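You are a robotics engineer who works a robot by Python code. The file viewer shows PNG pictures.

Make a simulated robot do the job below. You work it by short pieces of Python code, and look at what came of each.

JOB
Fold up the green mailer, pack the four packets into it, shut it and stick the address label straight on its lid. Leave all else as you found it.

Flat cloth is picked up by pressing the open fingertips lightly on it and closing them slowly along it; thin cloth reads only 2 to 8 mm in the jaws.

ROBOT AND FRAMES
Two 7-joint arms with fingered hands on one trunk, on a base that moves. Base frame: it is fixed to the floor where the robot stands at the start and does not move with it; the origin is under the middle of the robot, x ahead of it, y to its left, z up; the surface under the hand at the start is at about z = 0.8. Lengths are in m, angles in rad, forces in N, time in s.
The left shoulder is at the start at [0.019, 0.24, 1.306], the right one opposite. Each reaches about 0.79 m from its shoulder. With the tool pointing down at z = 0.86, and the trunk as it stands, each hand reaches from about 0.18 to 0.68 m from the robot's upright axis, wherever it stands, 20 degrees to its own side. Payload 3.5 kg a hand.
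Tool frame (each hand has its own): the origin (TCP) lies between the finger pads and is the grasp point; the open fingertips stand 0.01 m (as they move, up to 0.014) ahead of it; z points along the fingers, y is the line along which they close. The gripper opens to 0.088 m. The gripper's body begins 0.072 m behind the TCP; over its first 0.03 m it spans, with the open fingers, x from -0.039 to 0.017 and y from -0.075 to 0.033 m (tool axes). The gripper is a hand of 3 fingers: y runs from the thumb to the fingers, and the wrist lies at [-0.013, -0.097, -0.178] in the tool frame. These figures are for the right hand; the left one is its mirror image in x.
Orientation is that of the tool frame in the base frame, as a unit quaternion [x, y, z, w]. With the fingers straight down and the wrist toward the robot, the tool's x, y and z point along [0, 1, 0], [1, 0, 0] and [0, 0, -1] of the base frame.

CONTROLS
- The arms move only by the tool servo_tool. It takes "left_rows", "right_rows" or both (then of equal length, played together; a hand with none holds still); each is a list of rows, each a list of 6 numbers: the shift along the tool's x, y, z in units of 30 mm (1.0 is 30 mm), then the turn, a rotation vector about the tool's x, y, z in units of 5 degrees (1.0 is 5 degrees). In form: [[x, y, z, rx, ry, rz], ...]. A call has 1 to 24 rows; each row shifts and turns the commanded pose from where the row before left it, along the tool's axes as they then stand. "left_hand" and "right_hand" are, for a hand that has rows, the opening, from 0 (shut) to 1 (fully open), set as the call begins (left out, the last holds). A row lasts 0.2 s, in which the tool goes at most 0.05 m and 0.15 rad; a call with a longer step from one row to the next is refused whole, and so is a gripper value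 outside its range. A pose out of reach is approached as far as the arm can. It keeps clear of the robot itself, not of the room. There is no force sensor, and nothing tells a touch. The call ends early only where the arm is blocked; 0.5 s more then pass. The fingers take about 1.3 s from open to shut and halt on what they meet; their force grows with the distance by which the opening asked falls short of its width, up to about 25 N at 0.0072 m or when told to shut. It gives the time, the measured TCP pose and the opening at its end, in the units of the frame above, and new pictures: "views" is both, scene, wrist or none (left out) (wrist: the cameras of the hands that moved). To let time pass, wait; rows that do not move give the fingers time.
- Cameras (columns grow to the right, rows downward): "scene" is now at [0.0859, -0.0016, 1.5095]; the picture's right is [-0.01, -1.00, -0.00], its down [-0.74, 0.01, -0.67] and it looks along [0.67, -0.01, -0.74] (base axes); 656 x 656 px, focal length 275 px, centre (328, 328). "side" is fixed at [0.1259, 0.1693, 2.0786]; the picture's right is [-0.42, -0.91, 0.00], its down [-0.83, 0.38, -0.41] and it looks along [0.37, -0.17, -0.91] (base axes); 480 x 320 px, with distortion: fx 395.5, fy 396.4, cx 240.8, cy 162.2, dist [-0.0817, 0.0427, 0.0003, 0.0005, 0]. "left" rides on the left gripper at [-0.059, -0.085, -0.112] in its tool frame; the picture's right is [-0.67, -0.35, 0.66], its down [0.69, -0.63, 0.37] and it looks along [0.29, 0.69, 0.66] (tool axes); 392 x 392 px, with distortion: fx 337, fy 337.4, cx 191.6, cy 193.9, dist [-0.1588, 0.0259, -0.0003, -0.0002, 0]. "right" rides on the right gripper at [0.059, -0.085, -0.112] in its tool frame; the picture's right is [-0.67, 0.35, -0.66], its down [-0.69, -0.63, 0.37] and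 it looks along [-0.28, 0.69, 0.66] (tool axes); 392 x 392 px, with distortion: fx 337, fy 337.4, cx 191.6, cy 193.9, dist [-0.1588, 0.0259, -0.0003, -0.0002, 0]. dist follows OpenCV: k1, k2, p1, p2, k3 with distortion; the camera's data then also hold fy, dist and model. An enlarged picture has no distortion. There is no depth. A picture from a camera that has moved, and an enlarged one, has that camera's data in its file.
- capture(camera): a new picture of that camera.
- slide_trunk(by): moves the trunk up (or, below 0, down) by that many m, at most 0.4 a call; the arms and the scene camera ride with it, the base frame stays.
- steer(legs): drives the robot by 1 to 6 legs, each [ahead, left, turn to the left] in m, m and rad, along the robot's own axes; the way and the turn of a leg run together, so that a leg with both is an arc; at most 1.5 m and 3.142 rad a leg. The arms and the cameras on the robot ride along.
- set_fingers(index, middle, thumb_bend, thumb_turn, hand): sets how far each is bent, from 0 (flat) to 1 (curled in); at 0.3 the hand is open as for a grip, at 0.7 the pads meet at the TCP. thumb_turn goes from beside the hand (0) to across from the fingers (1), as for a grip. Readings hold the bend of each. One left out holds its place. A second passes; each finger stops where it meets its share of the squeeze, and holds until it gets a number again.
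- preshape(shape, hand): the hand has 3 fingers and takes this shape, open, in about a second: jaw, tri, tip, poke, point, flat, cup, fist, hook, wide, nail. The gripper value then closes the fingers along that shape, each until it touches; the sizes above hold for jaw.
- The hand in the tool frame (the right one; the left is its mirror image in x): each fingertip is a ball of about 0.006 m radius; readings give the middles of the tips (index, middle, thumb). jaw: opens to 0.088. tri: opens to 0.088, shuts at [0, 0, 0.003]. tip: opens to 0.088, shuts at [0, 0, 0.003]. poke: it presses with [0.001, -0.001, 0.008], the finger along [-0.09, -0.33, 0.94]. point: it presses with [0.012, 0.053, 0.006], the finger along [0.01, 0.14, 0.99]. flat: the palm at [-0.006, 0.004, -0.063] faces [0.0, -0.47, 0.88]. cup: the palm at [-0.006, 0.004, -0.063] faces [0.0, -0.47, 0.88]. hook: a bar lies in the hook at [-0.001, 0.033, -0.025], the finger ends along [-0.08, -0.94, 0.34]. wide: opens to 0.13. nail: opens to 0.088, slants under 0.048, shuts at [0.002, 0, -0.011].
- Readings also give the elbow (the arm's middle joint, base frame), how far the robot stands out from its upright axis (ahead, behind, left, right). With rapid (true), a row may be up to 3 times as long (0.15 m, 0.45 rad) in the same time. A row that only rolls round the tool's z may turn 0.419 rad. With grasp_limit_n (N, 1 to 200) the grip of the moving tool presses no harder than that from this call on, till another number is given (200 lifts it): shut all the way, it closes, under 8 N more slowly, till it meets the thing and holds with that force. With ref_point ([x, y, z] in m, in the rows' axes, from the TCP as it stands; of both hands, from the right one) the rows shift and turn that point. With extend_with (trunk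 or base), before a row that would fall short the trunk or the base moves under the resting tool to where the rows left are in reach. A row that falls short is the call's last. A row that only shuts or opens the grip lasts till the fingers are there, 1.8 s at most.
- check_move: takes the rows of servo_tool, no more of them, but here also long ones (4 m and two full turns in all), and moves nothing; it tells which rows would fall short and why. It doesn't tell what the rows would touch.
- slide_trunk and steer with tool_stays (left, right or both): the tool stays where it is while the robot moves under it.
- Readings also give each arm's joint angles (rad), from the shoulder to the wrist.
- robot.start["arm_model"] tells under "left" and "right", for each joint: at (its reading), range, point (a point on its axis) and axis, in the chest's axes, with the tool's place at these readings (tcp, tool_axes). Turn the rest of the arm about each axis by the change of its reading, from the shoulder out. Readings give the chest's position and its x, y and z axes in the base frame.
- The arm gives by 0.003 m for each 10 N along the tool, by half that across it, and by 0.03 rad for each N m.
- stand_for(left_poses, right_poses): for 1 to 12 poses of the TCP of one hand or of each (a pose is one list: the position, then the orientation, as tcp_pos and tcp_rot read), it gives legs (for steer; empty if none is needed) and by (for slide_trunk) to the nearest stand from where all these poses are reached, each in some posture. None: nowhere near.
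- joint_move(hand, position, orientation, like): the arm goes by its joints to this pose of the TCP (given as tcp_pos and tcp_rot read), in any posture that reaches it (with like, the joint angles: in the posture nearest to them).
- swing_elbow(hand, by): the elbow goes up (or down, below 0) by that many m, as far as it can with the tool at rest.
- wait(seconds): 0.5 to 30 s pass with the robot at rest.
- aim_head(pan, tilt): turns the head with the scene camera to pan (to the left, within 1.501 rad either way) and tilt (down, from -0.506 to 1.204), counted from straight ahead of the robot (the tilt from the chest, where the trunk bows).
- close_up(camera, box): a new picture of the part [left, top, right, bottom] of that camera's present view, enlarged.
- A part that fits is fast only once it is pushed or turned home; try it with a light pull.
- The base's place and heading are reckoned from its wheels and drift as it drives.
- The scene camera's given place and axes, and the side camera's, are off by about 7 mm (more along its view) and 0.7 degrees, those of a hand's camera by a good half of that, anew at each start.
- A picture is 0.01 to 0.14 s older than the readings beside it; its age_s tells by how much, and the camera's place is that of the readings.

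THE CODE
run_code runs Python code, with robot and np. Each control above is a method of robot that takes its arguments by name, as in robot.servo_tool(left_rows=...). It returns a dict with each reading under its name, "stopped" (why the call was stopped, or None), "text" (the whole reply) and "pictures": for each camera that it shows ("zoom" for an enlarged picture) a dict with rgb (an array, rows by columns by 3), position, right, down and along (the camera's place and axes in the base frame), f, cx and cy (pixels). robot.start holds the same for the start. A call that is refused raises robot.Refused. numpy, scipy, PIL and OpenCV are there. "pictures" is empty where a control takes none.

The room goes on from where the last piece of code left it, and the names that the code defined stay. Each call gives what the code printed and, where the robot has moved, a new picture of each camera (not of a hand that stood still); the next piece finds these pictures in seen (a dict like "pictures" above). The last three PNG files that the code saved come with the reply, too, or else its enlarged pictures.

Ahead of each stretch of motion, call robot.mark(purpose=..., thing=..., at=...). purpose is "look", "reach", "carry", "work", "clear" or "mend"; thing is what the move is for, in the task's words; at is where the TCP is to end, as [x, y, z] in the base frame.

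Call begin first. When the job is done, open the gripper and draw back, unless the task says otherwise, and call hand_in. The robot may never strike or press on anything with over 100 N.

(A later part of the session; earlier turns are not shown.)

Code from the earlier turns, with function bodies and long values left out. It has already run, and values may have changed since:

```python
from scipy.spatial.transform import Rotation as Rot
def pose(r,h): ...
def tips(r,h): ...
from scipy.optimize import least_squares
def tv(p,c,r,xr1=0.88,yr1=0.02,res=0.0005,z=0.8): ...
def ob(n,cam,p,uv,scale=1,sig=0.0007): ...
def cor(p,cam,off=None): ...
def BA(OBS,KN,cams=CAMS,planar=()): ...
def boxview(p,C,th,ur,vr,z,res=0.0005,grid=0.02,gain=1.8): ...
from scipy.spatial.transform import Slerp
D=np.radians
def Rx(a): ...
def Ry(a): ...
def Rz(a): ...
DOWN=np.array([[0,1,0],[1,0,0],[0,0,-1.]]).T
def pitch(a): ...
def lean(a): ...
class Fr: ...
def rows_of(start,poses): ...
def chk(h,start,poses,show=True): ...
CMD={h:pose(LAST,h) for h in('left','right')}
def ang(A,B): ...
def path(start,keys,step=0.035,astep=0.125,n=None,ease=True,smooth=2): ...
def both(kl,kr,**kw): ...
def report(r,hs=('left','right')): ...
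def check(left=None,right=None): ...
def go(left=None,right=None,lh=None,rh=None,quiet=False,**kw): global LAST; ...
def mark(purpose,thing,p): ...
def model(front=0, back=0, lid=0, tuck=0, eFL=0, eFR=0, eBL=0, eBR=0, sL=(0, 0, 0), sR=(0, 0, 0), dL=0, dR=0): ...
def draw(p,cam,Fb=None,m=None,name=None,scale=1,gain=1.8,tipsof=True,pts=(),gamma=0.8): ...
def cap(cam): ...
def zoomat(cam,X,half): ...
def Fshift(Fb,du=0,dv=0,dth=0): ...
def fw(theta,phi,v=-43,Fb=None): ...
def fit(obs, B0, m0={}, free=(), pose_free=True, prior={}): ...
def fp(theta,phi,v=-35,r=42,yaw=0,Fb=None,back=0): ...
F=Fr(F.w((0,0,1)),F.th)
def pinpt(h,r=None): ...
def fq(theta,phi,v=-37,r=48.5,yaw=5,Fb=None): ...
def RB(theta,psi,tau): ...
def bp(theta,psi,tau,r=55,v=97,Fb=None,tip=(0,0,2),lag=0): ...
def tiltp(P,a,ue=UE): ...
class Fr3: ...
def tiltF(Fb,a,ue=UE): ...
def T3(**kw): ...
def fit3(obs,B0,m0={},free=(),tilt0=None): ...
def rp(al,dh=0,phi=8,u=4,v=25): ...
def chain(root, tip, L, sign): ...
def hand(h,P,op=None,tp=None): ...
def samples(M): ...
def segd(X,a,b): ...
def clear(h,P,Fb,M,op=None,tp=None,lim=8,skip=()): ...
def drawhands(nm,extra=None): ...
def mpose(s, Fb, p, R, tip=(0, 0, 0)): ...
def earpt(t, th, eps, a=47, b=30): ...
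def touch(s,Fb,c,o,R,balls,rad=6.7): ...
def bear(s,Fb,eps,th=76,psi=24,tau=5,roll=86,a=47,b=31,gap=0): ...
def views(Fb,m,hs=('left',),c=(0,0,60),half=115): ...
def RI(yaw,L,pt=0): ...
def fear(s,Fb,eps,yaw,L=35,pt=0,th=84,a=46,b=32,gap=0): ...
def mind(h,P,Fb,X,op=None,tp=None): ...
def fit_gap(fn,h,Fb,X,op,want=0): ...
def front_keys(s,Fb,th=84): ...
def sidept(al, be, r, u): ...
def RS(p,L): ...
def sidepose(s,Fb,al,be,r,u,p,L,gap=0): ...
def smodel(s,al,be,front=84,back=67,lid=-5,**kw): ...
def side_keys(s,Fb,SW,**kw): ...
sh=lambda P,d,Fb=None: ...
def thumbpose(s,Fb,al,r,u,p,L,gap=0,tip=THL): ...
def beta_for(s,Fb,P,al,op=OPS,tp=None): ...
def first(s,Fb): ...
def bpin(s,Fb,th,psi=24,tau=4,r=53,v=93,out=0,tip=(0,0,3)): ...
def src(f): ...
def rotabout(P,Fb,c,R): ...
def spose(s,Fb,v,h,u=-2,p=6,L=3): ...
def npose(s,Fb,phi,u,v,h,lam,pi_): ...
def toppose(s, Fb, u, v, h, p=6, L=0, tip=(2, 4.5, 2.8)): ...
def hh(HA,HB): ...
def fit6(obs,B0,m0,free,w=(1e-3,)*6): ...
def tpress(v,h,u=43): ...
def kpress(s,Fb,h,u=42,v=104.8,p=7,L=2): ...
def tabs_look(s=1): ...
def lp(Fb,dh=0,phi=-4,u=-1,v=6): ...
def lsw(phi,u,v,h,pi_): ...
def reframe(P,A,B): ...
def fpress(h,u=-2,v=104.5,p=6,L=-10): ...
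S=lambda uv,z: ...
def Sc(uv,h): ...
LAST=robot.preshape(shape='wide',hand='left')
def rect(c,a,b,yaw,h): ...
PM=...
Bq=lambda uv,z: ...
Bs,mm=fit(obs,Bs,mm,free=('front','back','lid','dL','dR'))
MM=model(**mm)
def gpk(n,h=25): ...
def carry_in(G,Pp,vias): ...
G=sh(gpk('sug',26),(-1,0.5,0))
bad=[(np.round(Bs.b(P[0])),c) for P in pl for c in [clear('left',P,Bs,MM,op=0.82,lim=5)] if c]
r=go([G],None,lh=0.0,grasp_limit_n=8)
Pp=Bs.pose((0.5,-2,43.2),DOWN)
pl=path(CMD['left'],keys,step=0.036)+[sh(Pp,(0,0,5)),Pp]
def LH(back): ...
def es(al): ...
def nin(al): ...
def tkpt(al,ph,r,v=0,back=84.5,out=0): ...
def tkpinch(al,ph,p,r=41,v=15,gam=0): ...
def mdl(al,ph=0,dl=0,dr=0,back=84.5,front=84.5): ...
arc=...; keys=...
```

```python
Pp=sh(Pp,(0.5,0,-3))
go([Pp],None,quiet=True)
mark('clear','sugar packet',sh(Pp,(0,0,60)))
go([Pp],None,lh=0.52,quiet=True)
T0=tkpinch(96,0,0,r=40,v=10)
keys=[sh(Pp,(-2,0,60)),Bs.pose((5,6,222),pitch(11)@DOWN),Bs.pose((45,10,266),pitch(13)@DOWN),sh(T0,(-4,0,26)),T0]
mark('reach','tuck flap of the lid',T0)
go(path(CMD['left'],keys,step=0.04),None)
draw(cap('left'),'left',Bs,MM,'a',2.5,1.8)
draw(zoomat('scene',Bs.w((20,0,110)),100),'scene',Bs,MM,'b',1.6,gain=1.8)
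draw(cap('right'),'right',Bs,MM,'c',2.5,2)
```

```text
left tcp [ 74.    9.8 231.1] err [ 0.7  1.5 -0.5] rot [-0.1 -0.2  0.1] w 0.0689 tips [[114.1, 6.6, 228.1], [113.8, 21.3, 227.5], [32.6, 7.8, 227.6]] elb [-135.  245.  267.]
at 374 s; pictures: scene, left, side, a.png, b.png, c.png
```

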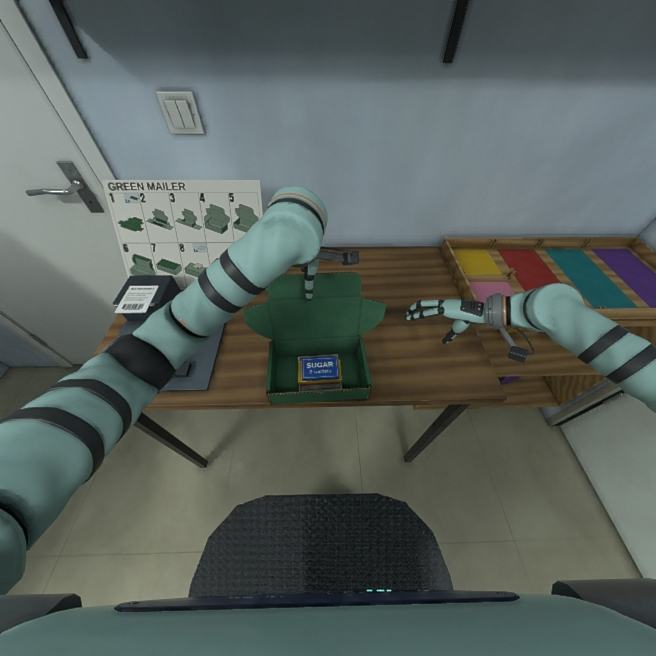

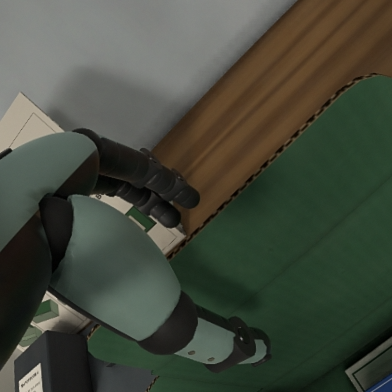

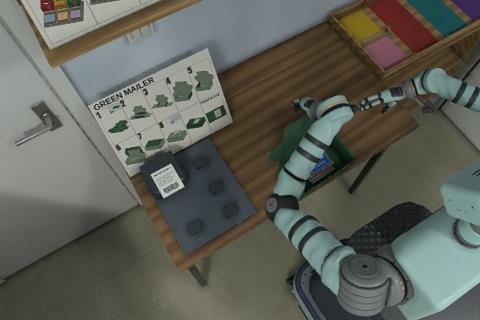

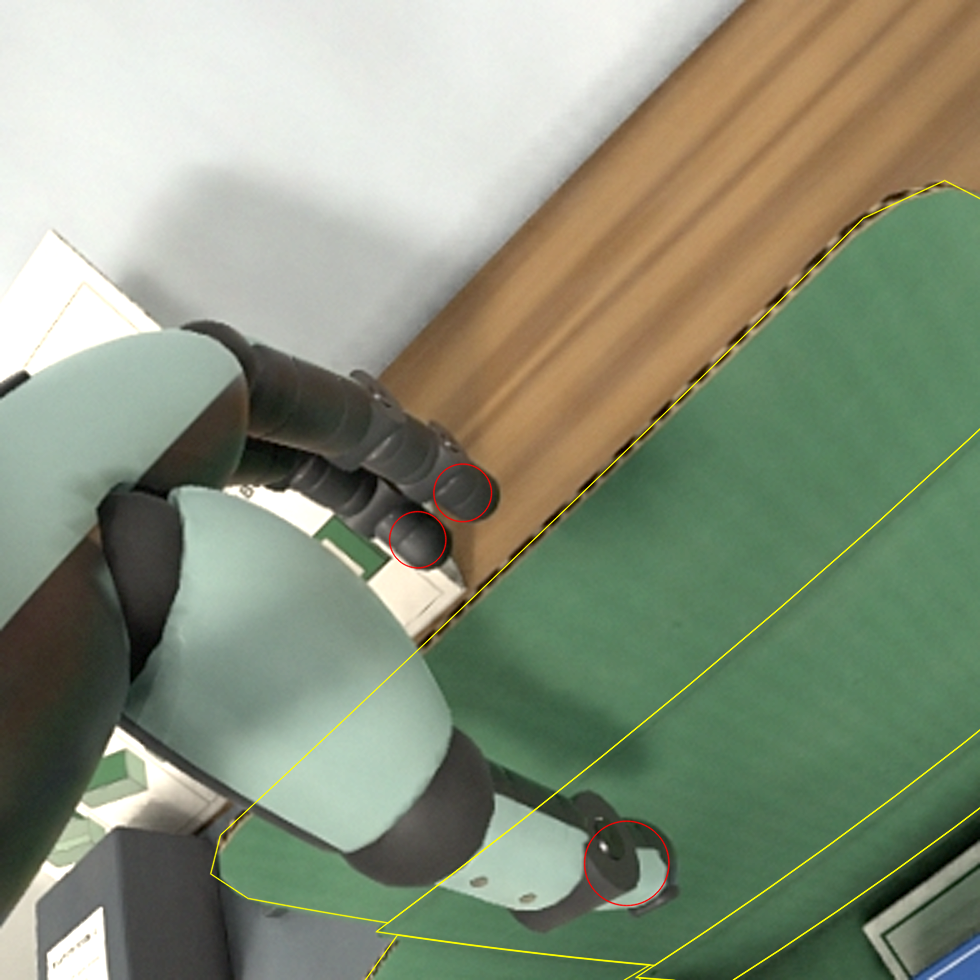

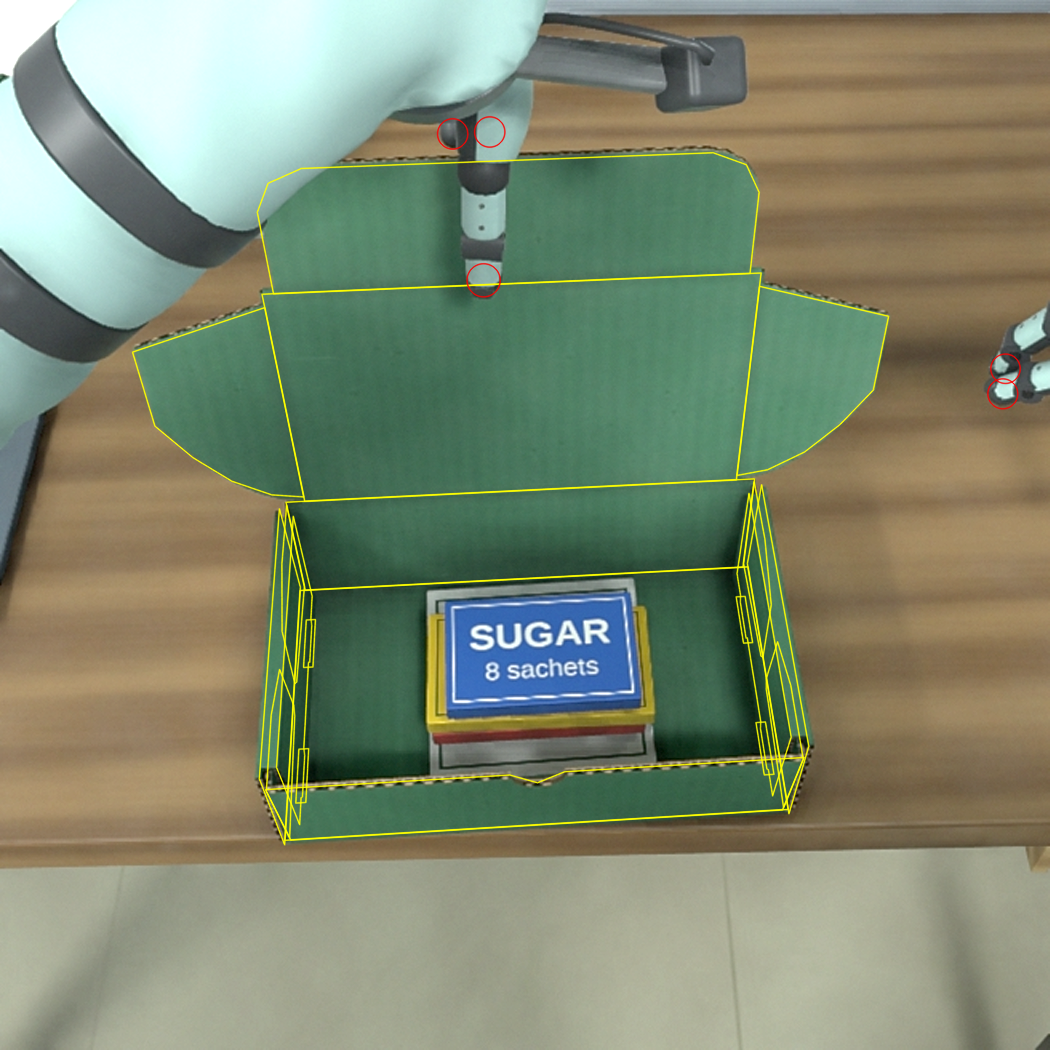

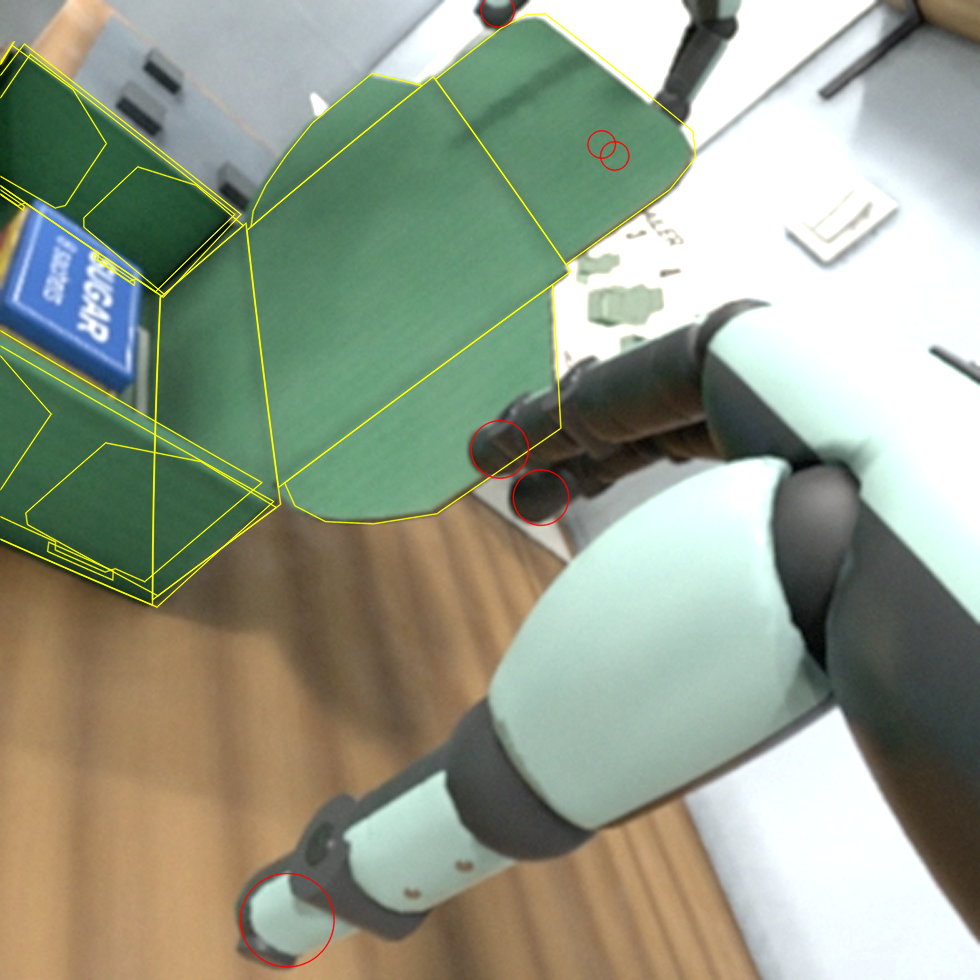

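```python
r=go([T0],None,lh=0.0,grasp_limit_n=12)
assert r['left_gripper_width']<0.012
mark('work','tuck flap: fold it in',tkpinch(96,98,84,r=40,v=10))
arc=[tkpinch(96,ph,p,r=40,v=10) for ph,p in ((2,4),(7,11),(14,18),(21,25),(29,32),(37,39),(44,44))]
go(arc,None)
M2=mdl(96,44)
draw(cap('left'),'left',Bs,M2,'a',2.5,1.8)
draw(zoomat('scene',Bs.w((20,0,110)),100),'scene',Bs,M2,'b',1.6,gain=1.8)
draw(cap('right'),'right',Bs,M2,'c',2.5,2)
```

```text
left tcp [ 74.2  11.  231.5] err [ 1.   2.7 -0.1] rot [-0.  -0.2  0.1] w 0.0 tips [[76.5, 6.2, 228.0], [76.1, 20.5, 228.2], [64.8, 10.2, 229.3]] elb [-136.  242.  267.]
left tcp [ 39.4   7.6 228.2] err [-2.9  0.6  5.7] rot [-0.5 -0.  -0.1] w 0.0 tips [[43.7, 1.5, 226.8], [44.1, 16.1, 226.4], [34.8, 8.5, 221.5]] elb [-165.  297.  237.]
at 385 s; pictures: scene, left, side, a.png, b.png, c.png
```

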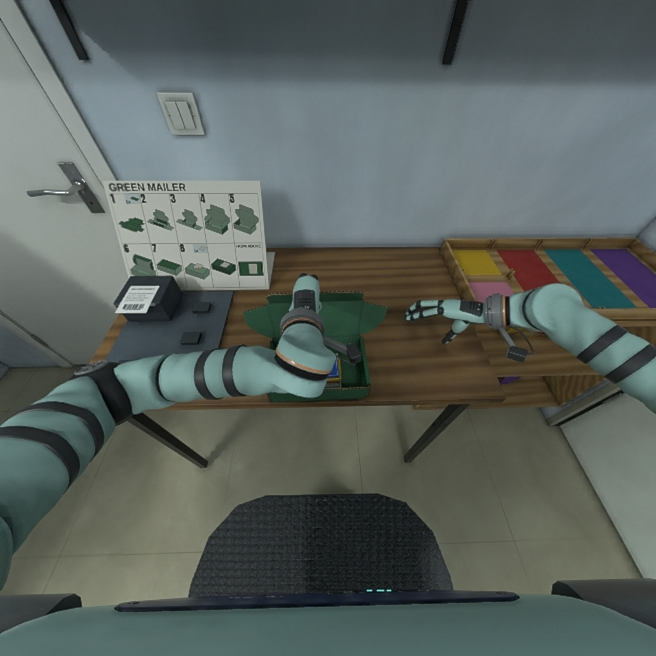

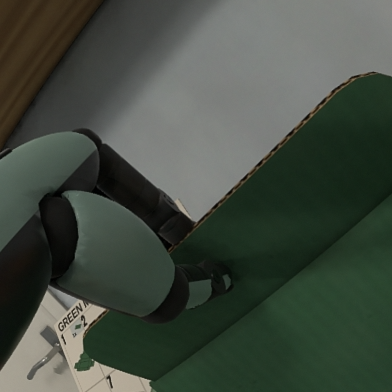

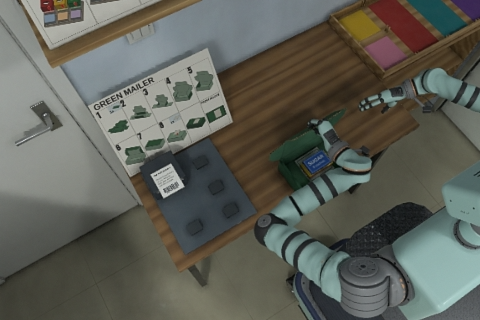

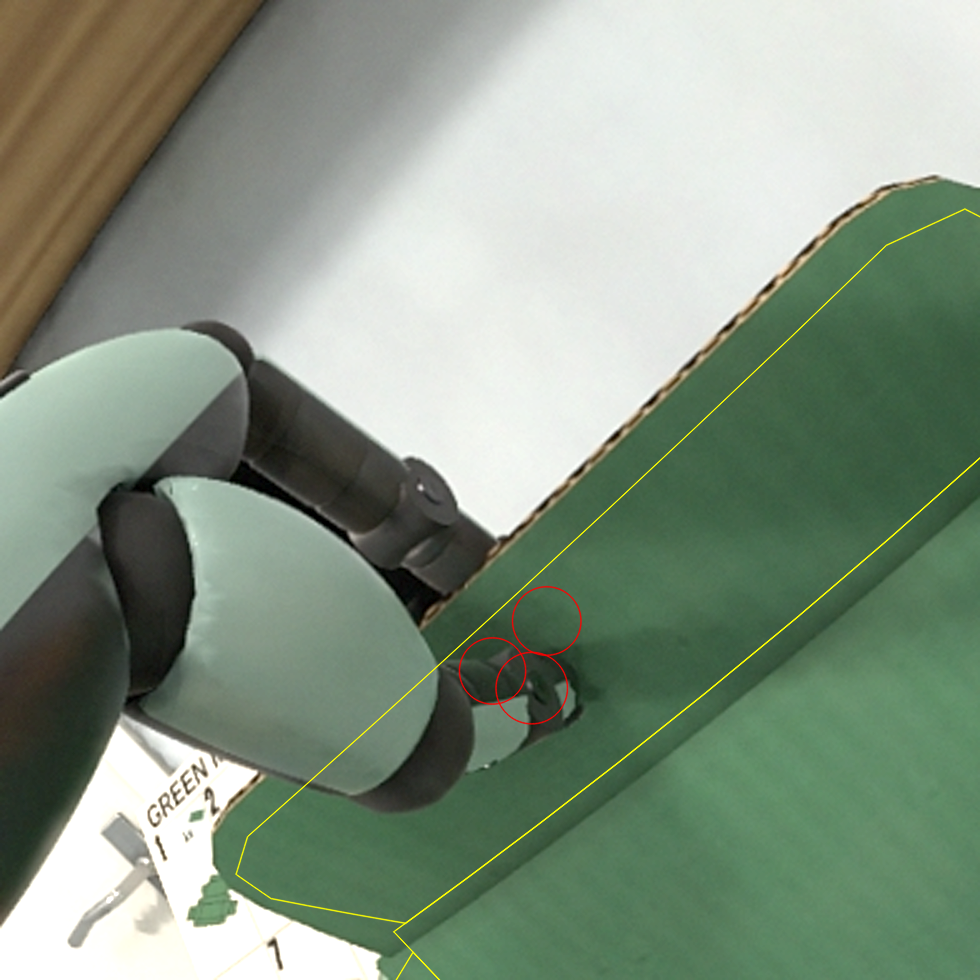

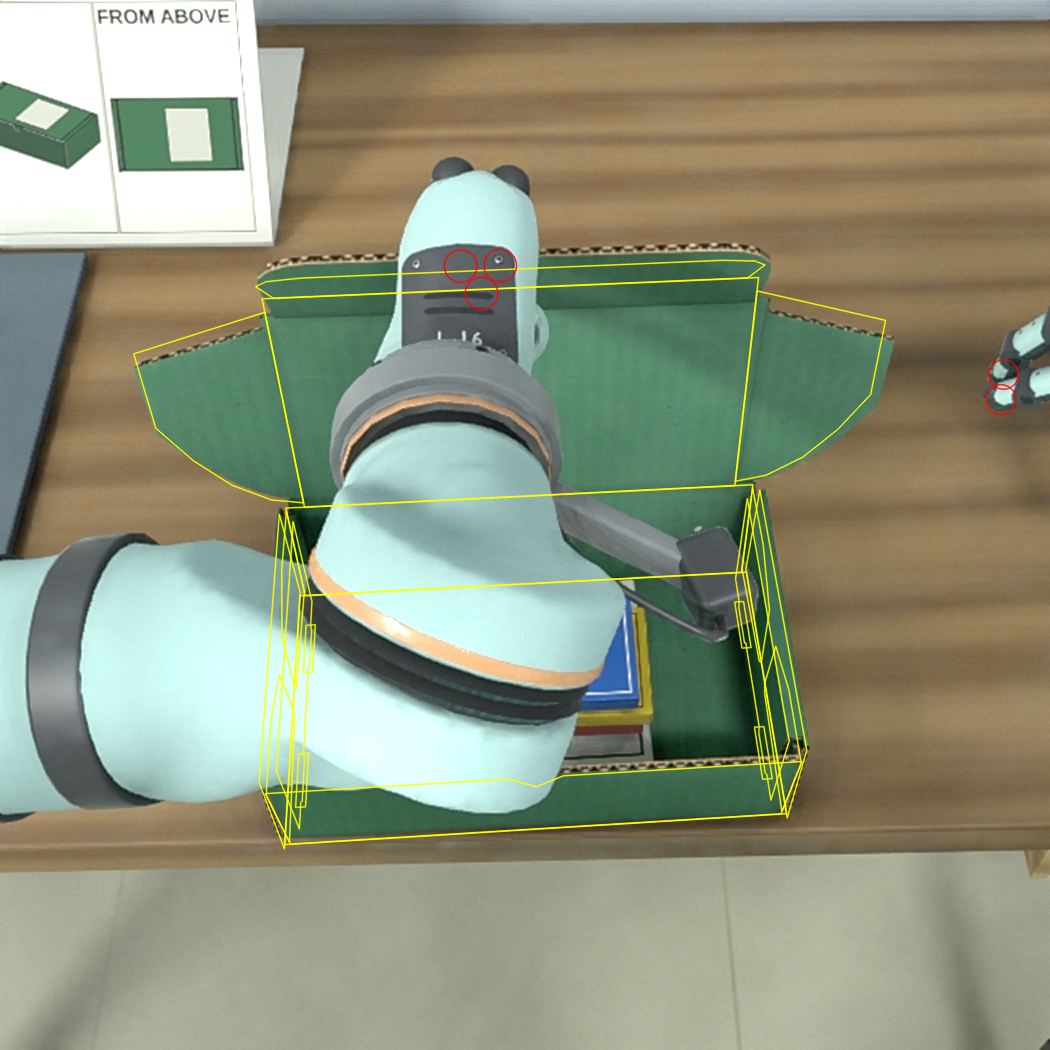

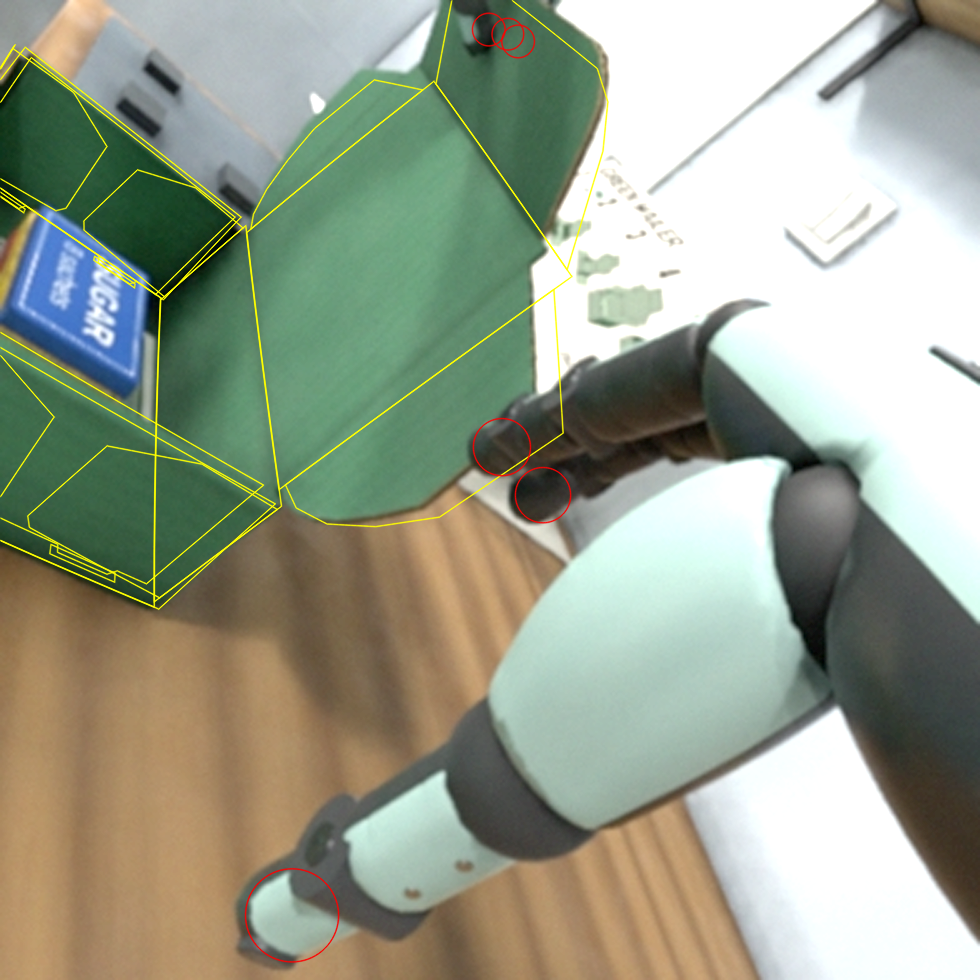

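```python
arc=[tkpinch(96,ph,p,r=40,v=10) for ph,p in ((52,48),(61,54),(70,61),(79,68),(88,75),(96,81),(101,84))]
go(arc,None)
M2=mdl(96,98)
draw(cap('left'),'left',Bs,M2,'a',2.5,1.8)
draw(zoomat('scene',Bs.w((20,0,110)),100),'scene',Bs,M2,'b',1.6,gain=1.8)
draw(cap('right'),'right',Bs,M2,'c',2.5,2)
```

```text
left tcp [ 24.1   6.1 189.6] err [-2.1 -0.3  4. ] rot [-0.1 -0.2  0.1] w 0.0 tips [[27.8, 3.9, 190.5], [27.2, 16.5, 190.3], [25.3, 7.6, 178.5]] elb [-187.  282.  207.]
at 393 s; pictures: scene, left, side, a.png, b.png, c.png
```

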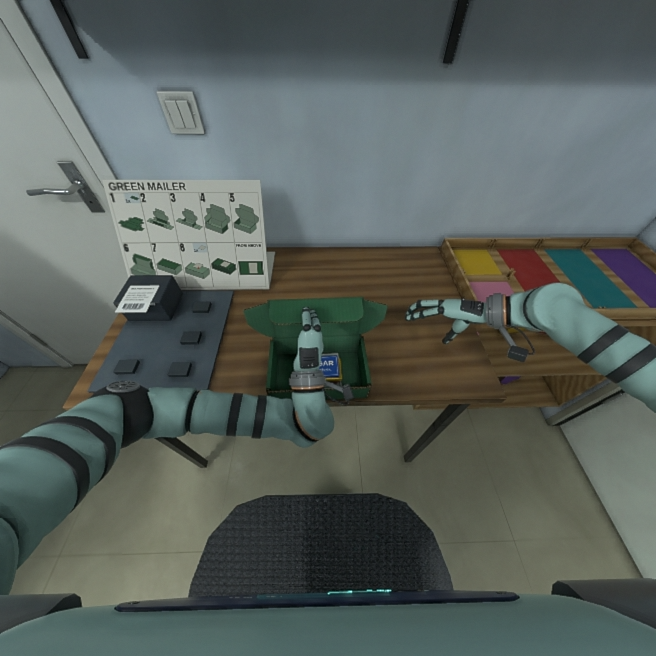

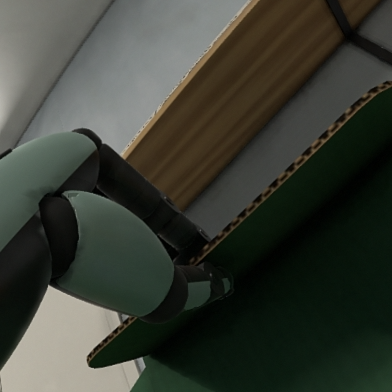

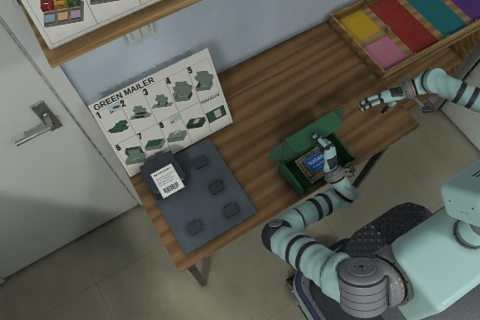

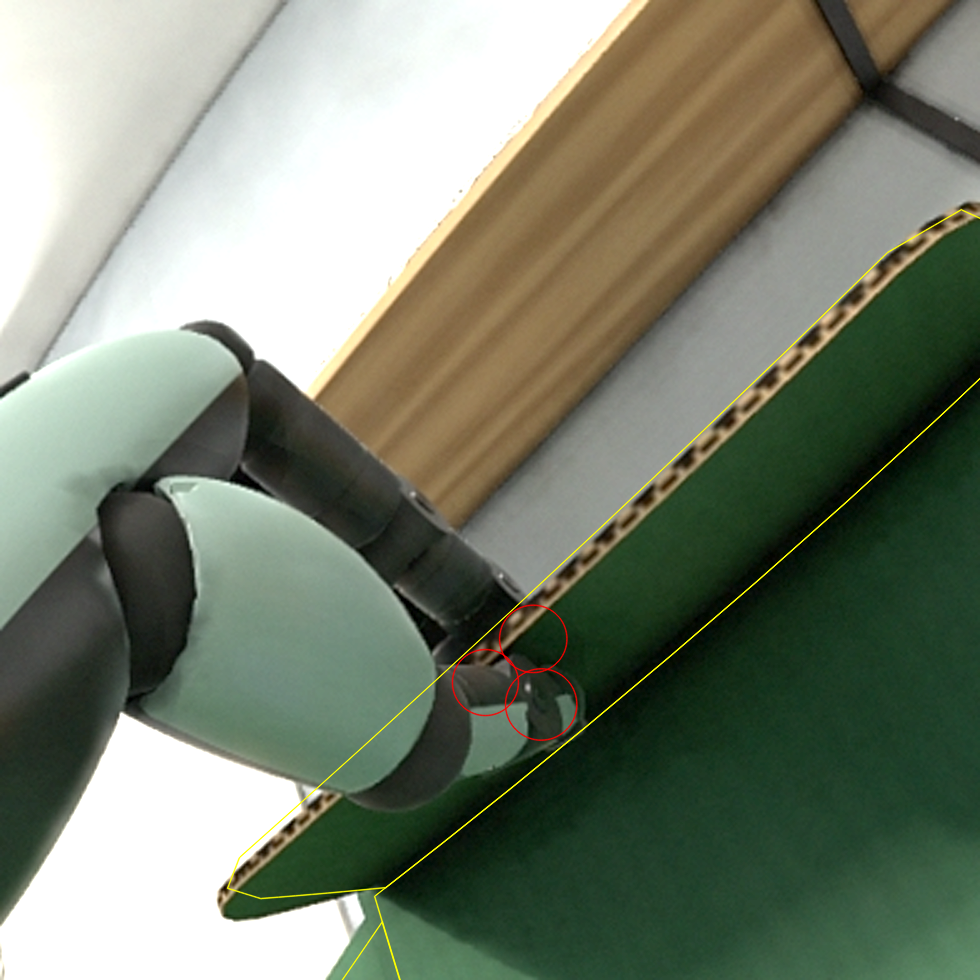

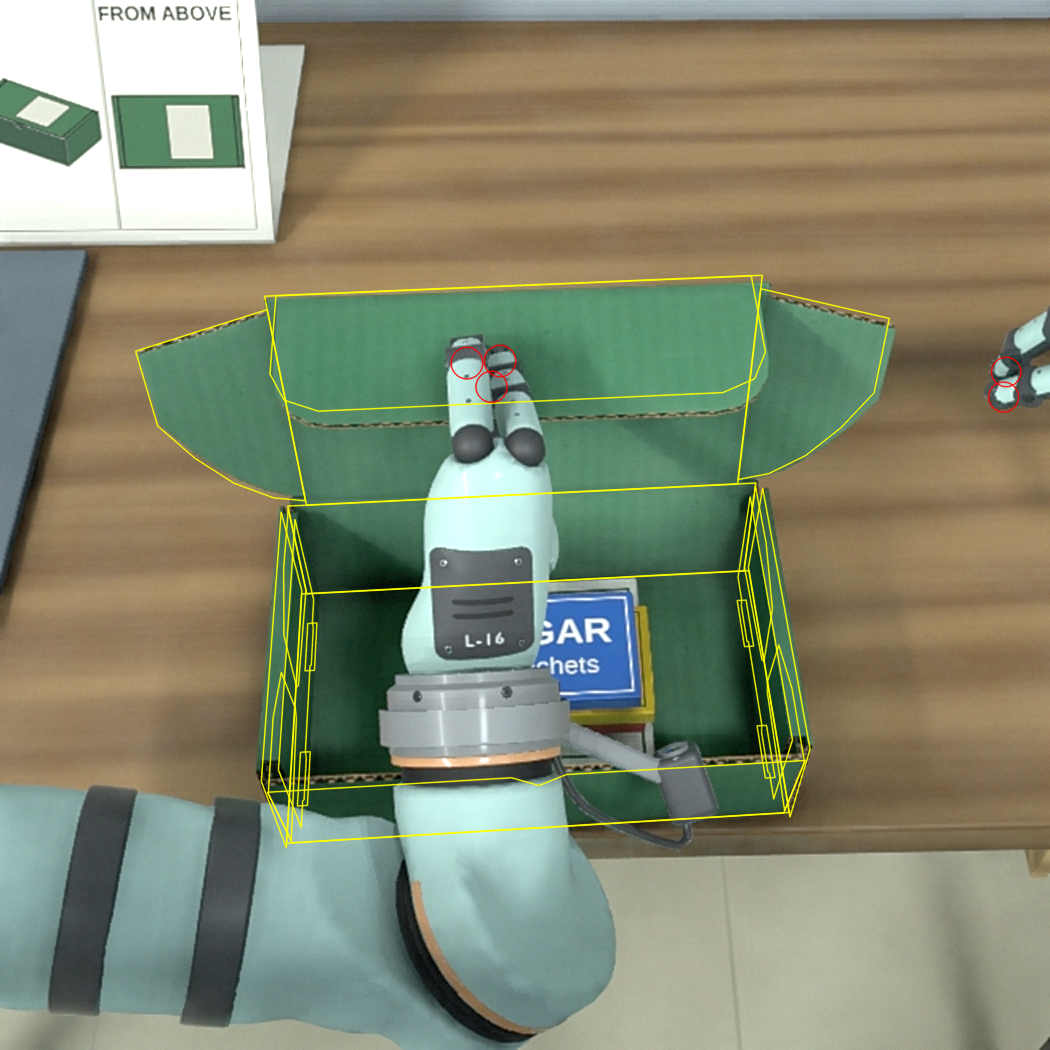

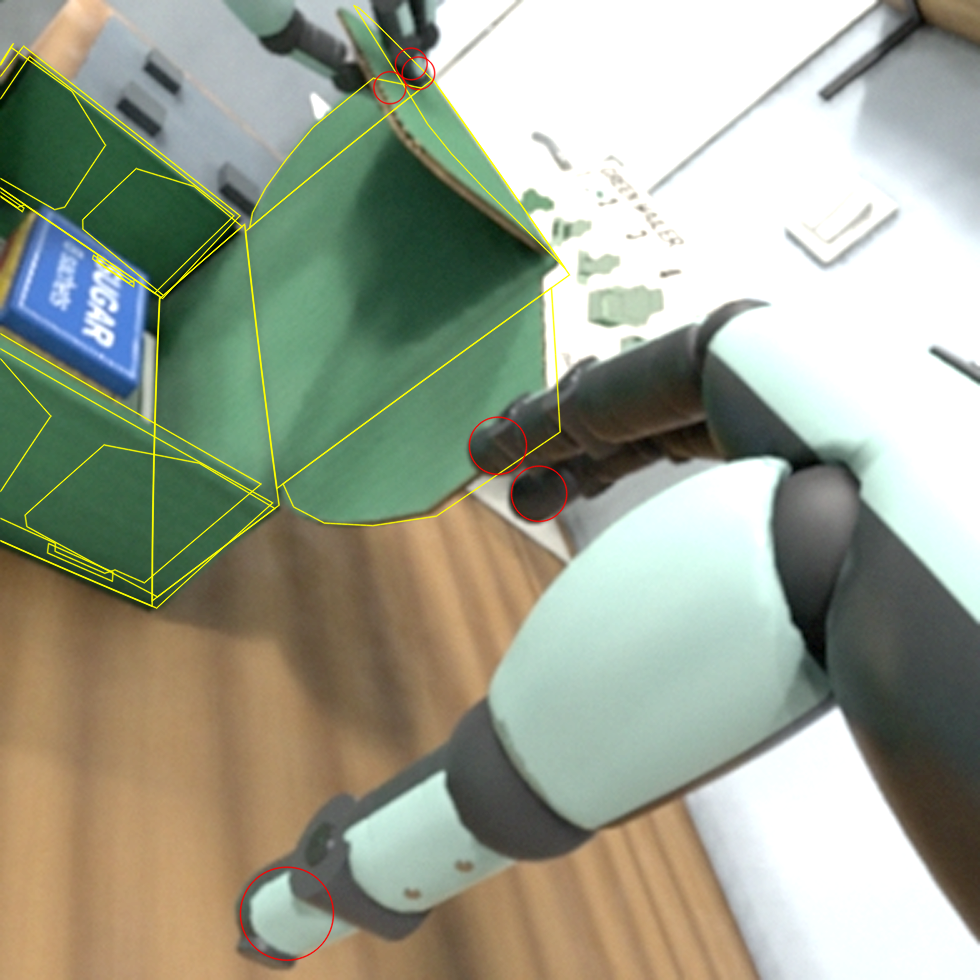

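```python
VH=np.array([0,1.,0])
def dfR(al,ps,t):
    e,n=es(al),nin(al); d=np.cos(D(ps))*VH+np.sin(D(ps))*n; o=np.sin(D(ps))*VH-np.cos(D(ps))*n
    y=-o; z=-(np.cos(D(t))*d+np.sin(D(t))*e); return np.c_[np.cross(y,z),y,z]
def dfpt(al,ph,s=88,r=33,back=84.5): return LH(back)+s*es(al)+(99.5+r*np.cos(D(ph)))*VH+r*np.sin(D(ph))*nin(al)
def dfpinch(sd,al,ph,ps,t,s=88,r=33,back=84.5,out=0):
    R=dfR(al,ps,t); return mpose(sd,Bs,dfpt(al,ph,s,r,back)-out*R[:,2],R,(1,0,3))
for ps0,t in ((10,48),(18,48),(25,48)):
    print('ps0',ps0,'t',t)
    seq=[(95,ps0*0.6,ps0,t,84.5),(95,45,48,t,84.5),(92,92,92,t,85),(62,92,92,t+3,88),(34,92,92,t+12,90)]
    L_=[sh(CMD['left'],(-45,0,0)),Bs.pose((-5,150,200),Rz(-45)@pitch(50)@DOWN),dfpinch(1,*seq[0][:4],out=40)]+[dfpinch(1,*q[:4],back=q[4]) for q in seq]
    R_=[CMD['right'],CMD['right'],dfpinch(-1,*seq[0][:4],out=40)]+[dfpinch(-1,*q[:4],back=q[4]) for q in seq]
    check(L_,R_)
for q,P,Q in zip(seq,L_[3:],R_[3:]):
    print(q,np.round(Bs.b(P[0])),'wrist',np.round(F.b(P[0]+P[1]@[0.013,-0.097,-0.178])),[c for c in clear('left',P,Bs,mdl(q[0],47,q[1],q[1],q[4]),op=0,lim=10) if not(c[2]=='dL' and c[1][-1]=='2')],hh(hand('left',P,0),hand('right',Q,0)))
```

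```text
ps0 10 t 48
CHECK: left hand would fall short: row 7, 8 (row 7: joint 5 at its end (1 is at the shoulder); short by 0.039 m and 0.367 rad; another posture of the arm reaches the last pose; with extend_with the robot looks for a place from which the rows are in reach)
right hand would fall short: row 3, 4 (row 3: joint 5 at its end (1 is at the shoulder); short by 0.021 m and 0.384 rad; another posture of the arm reaches the last pose; with extend_with the robot looks for a place from which the rows are in reach)
ps0 18 t 48
CHECK: left hand would fall short: row 7, 8 (row 7: joint 5 at its end (1 is at the shoulder); short by 0.039 m and 0.367 rad; another posture of the arm reaches the last pose; with extend_with the robot looks for a place from which the rows are in reach)
ps0 25 t 48
CHECK: left hand would fall short: row 7, 8 (row 7: joint 5 at its end (1 is at the shoulder); short by 0.04 m and 0.367 rad; another posture of the arm reaches the last pose; with extend_with the robot looks for a place from which the rows are in reach)
(95, 15.0, 25, 48, 84.5) [ 68. 134. 156.] wrist [ 97. 274. 292.] [(2, 'th1', 'dL')] (233, 'mid1', 'mid1')
(95, 45, 48, 48, 84.5) [ 53. 125. 157.] wrist [ 24. 266. 299.] [(4, 'th1', 'dL')] (200, 'mid0', 'mid0')
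(92, 92, 92, 48, 85) [ 37.  98. 156.] wrist [-92. 183. 301.] [(4, 'th1', 'dL')] (116, 'mid0', 'mid0')
(62, 92, 92, 51, 88) [ -7.  98. 128.] wrist [-190.  179.  208.] [(4, 'th1', 'dL')] (117, 'mid0', 'mid0')
(34, 92, 92, 60, 90) [-30.  98.  87.] wrist [-230.  178.  109.] [(2, 'palm', 'tuck'), (4, 'th1', 'dL'), (10, 'mid0', 'tuck')] (117, 'mid0', 'mid0')
at 396 s; pictures: scene, side
```

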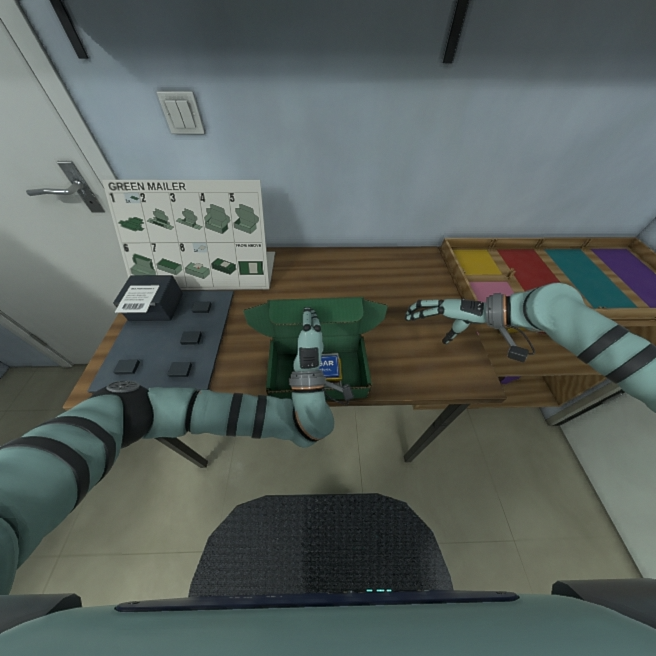

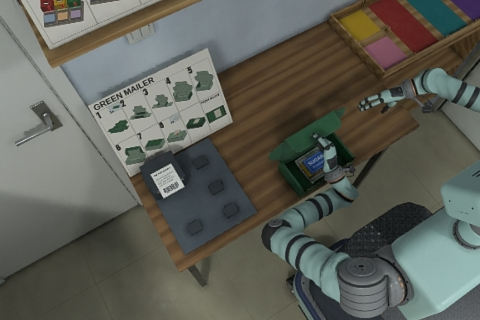

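```python
print([k for k in LAST if k not in('text','pictures')])
for h in ('left','right'):
    am=robot.start['arm_model'][h]
    print(h,np.round(LAST[h+'_joints'],2) if h+'_joints' in LAST else None)
    print(am)
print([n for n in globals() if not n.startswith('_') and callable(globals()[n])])
```

```text
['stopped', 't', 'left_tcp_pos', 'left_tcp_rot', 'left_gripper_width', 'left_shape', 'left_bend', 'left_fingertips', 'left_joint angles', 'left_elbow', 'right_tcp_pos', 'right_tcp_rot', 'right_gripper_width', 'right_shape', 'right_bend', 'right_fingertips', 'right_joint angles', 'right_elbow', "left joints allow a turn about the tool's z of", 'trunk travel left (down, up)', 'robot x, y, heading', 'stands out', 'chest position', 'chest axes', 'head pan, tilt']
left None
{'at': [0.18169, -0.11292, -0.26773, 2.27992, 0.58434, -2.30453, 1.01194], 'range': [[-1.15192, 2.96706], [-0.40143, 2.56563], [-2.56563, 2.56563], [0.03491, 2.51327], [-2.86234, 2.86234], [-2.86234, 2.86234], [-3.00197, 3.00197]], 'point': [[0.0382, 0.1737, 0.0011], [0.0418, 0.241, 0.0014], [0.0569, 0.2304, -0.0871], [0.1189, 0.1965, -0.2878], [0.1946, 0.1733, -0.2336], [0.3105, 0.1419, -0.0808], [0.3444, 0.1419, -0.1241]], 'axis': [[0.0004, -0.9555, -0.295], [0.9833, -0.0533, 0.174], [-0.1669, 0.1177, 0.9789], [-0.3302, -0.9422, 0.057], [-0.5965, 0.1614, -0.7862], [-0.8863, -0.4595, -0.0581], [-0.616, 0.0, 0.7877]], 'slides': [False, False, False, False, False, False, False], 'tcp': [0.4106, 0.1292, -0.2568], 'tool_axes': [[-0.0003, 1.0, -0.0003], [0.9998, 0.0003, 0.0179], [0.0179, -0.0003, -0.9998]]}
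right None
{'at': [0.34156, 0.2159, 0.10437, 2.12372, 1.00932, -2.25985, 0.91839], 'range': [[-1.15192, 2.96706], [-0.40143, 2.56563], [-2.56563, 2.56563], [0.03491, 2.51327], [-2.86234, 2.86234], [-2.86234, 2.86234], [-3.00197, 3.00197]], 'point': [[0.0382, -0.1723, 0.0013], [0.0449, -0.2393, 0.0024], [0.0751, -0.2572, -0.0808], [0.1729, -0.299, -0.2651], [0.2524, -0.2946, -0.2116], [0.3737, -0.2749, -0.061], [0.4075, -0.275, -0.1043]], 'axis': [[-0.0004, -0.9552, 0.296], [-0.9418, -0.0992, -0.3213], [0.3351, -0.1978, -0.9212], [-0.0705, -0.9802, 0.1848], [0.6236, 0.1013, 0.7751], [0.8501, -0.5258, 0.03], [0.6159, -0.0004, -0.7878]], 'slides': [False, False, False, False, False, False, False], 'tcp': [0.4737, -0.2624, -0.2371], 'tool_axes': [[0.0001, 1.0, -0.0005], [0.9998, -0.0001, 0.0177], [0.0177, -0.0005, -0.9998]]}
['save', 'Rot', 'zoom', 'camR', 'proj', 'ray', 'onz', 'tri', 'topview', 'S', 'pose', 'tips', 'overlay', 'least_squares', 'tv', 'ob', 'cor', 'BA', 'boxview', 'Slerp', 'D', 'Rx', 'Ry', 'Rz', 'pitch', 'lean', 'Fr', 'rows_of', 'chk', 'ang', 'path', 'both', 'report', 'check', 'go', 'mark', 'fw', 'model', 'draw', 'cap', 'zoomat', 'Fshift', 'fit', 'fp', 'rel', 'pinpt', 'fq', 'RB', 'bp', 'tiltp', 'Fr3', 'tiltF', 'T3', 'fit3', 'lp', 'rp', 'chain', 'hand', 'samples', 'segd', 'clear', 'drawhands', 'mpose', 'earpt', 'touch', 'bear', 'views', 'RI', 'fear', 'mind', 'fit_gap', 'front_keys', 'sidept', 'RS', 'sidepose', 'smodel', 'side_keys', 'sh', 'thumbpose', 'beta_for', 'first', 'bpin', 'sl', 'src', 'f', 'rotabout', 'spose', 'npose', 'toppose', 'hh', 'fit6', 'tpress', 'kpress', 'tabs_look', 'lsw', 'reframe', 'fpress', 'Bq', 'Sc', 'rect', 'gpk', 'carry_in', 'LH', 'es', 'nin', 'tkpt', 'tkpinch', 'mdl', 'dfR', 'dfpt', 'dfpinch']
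at 396 s; pictures: none, as the robot has not moved
```

```python
for h in ('left','right'): print(h,np.round(LAST[h+'_joint angles'],2),np.round(F.b(LAST[h+'_elbow'])))
print(LAST['chest position'],LAST['chest axes'])
AM={h:{k:np.array(v) for k,v in robot.start['arm_model'][h].items()} for h in ('left','right')}
def chest(r): return np.array(r['chest position']),np.array(r['chest axes']).reshape(3,3).T
def fk(h,q,r=None):
    a=AM[h]; R=np.eye(3); p=np.zeros(3); pts=[]
    for i in range(7):
        pts.append(R@a['point'][i]+p)
        Ri=Rot.from_rotvec(a['axis'][i]/np.linalg.norm(a['axis'][i])*(q[i]-a['at'][i])).as_matrix()
        p=R@(a['point'][i]-Ri@a['point'][i])+p; R=R@Ri
    cp,cR=chest(r or LAST)
    return cp+cR@(R@a['tcp']+p),cR@R@a['tool_axes'].T,cp+np.array(pts)@cR.T
for h in ('left','right'):
    p,R,pts=fk(h,LAST[h+'_joint angles']); P=pose(LAST,h); print(h,np.round((p-P[0])*1000,1),round(np.degrees(ang(R,P[1])),1),np.round(F.b(pts[3])))
def ik(h,P,q0,w=0.02,elb=None):
    rg=AM[h]['range']
    def res(q):
        p,R,pts=fk(h,q); o=[(p-P[0])*10,Rot.from_matrix(R@P[1].T).as_rotvec(),w*(q-q0)]
        if elb is not None: o.append([(F.b(pts[3])[2]-elb)*1e-3])
        return np.concatenate(o)
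    s=least_squares(res,np.clip(q0,rg[:,0]+0.011,rg[:,1]-0.011),bounds=(rg[:,0]+0.01,rg[:,1]-0.01)); p,R,pts=fk(h,s.x)
    return s.x,np.linalg.norm(p-P[0])*1000,np.degrees(ang(R,P[1])),F.b(pts[3])
def track(h,keys,q0=None,verbose=True):
    q=np.array(LAST[h+'_joint angles']) if q0 is None else q0; P0=fk(h,q)[:2]
    for K in keys:
        for P in path(P0,[K],step=0.06,astep=0.25,ease=False): q,e,ea,el=ik(h,P,q)
        P0=K
        if verbose: print('  ',np.round(q,2),'err %.0f %.0f'%(e,ea),'elbow',np.round(el))
    return q
print('left'); track('left',L_); print('right'); track('right',R_[1:])
```

```text
left [ 0.89  0.39 -1.53  1.67 -0.52 -2.18  2.54] [-187.  282.  207.]
right [ 0.5   1.13 -0.53  1.72  2.31 -0.91 -0.85] [-300. -506.  287.]
[0.0779, -0.3481, 1.2034] [[0.99, 0.1132, -0.0842], [-0.1135, 0.9935, 0.0005], [0.0837, 0.0091, 0.9964]]
left [-2.1  0.3  1.8] 0.2 [-184.  282.  206.]
right [-1.4  1.1  2. ] 0.2 [-302. -504.  288.]
left
   [ 0.82  0.39 -1.56  1.75 -0.55 -2.26  2.51] err 0 0 elbow [-200.  286.  191.]
   [ 1.45  1.37 -2.11  2.27 -0.97 -1.03  2.85] err 0 0 elbow [-232.  477.  445.]
   [ 1.95  0.96 -2.56  1.57 -2.29 -1.15  2.99] err 6 18 elbow [-150.  364.  523.]
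   [ 1.9   0.83 -2.56  1.49 -2.22 -1.14  2.99] err 6 16 elbow [-130.  336.  504.]
   [ 1.98  0.9  -2.56  1.74 -2.07 -0.79  2.99] err 3 7 elbow [-143.  348.  528.]
   [ 2.12  0.76 -2.56  2.13 -0.35 -0.71  1.94] err 0 0 elbow [-139.  297.  560.]
   [ 1.73  0.7  -2.46  2.26 -0.1  -1.62  1.66] err 0 0 elbow [-111.  313.  449.]
   [ 1.37  0.61 -2.4   2.06 -0.22 -2.03  1.57] err 0 0 elbow [-122.  317.  336.]
right
   [ 0.51  1.12 -0.54  1.69  2.32 -0.92 -0.85] err 0 0 elbow [-298. -501.  285.]
   [ 1.04  0.72 -0.65  1.12  2.78 -2.14 -1.67] err 0 0 elbow [-161. -387.  303.]
   [ 1.04  0.62 -0.66  1.03  2.69 -2.1  -1.75] err 0 0 elbow [-154. -362.  289.]
   [ 0.81  0.73 -0.54  1.5   2.28 -1.6  -1.51] err 0 0 elbow [-204. -408.  253.]
   [ 0.56  0.61 -0.49  2.04  1.2  -1.32 -0.54] err 0 0 elbow [-256. -395.  191.]
   [ 0.14  0.55 -0.53  2.2   0.57 -0.75 -0.96] err 0 0 elbow [-380. -393.  138.]
   [-0.06  0.5  -0.59  2.01  0.18 -0.08 -1.32] err 0 0 elbow [-443. -379.  129.]
at 396 s; pictures: none, as the robot has not moved
```

```python
t=48; ps0=20
seq=[(95,12,ps0,t,84.5),(95,45,48,t,84.5),(92,92,92,t,85),(62,92,92,t+3,88),(34,92,92,t+12,90)]
tail=[dfpinch(1,*seq[0][:4],out=40)]+[dfpinch(1,*q[:4],back=q[4]) for q in seq]
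print('turn',np.degrees(ang(CMD['left'][1],tail[0][1])))
W0=sh(CMD['left'],(-42,8,0))
vias={'direct':[W0,(Bs.w((-5,170,195)),Slerp([0,1],Rot.from_matrix([W0[1],tail[0][1]]))(0.6).as_matrix())],
'a':[W0,Bs.pose((-25,110,190),pitch(45)@DOWN),Bs.pose((10,185,185),Rz(-70)@pitch(10)@DOWN)],
'b':[W0,Bs.pose((-25,110,190),Rz(-15)@pitch(35)@DOWN),Bs.pose((10,185,185),RI(0,15,10))],
'c':[W0,Bs.pose((-25,110,190),Rz(-30)@pitch(50)@DOWN),Bs.pose((10,185,185),RI(0,25,20))],
'd':[W0,Bs.pose((-25,120,180),pitch(20)@DOWN),Bs.pose((10,200,170),RI(20,0,0))]}
for n,v in vias.items(): print(n); check(v+tail,None)
```

```text
turn 137.43143372302086
direct
CHECK: left hand would fall short: row 3, 4, 5, 6 (row 3: joint 3, 7 at its end (1 is at the shoulder); short by 0.059 m and 0.785 rad; another posture of the arm reaches the last pose; with extend_with the robot looks for a place from which the rows are in reach)
a
CHECK: every row is in reach
b
CHECK: every row is in reach
c
CHECK: left hand would fall short: row 8, 9 (row 8: joint 5 at its end (1 is at the shoulder); short by 0.039 m and 0.367 rad; another posture of the arm reaches the last pose; with extend_with the robot looks for a place from which the rows are in reach)
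d
CHECK: every row is in reach
at 400 s; pictures: scene, side
```

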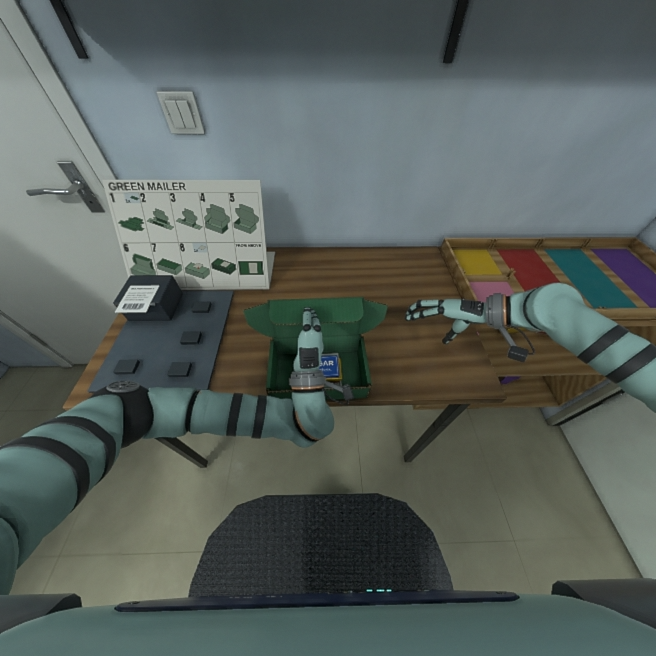

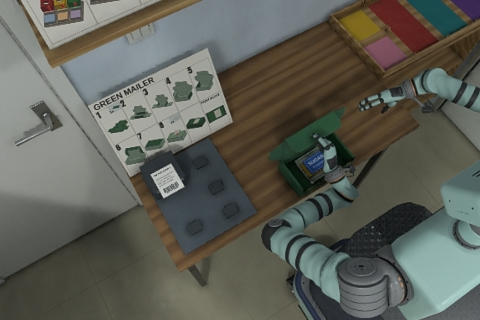

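```python
W0=sh(CMD['left'],(-42,10,14))
kl=[W0,Bs.pose((-28,105,195),pitch(44)@DOWN),Bs.pose((10,185,190),Rz(-66)@pitch(8)@DOWN),dfpinch(1,95,12,20,48,out=42),dfpinch(1,95,12,20,48)]
kr=[dfpinch(-1,95,12,20,48,out=48),dfpinch(-1,95,12,20,48)]
pl=path(CMD['left'],kl,step=0.035,astep=0.14); pr=path(CMD['right'],kr,step=0.02,astep=0.1)
pr=[CMD['right']]*max(0,len(pl)-len(pr))+pr
M2=mdl(95,50)
bad=[(i,c) for i,P in enumerate(pl) for c in [clear('left',P,Bs,M2,op=0.44,lim=6)] if c and i>1]+[(i,c) for i,P in enumerate(pr) for c in [clear('right',P,Bs,M2,op=0.6,lim=6)] if c]
print(len(pl),bad)
ok=check(pl,pr)
```

```text
30 [(28, [(5, 'th2', 'dL')])]
CHECK: every row is in reach
at 402 s; pictures: scene, side
```

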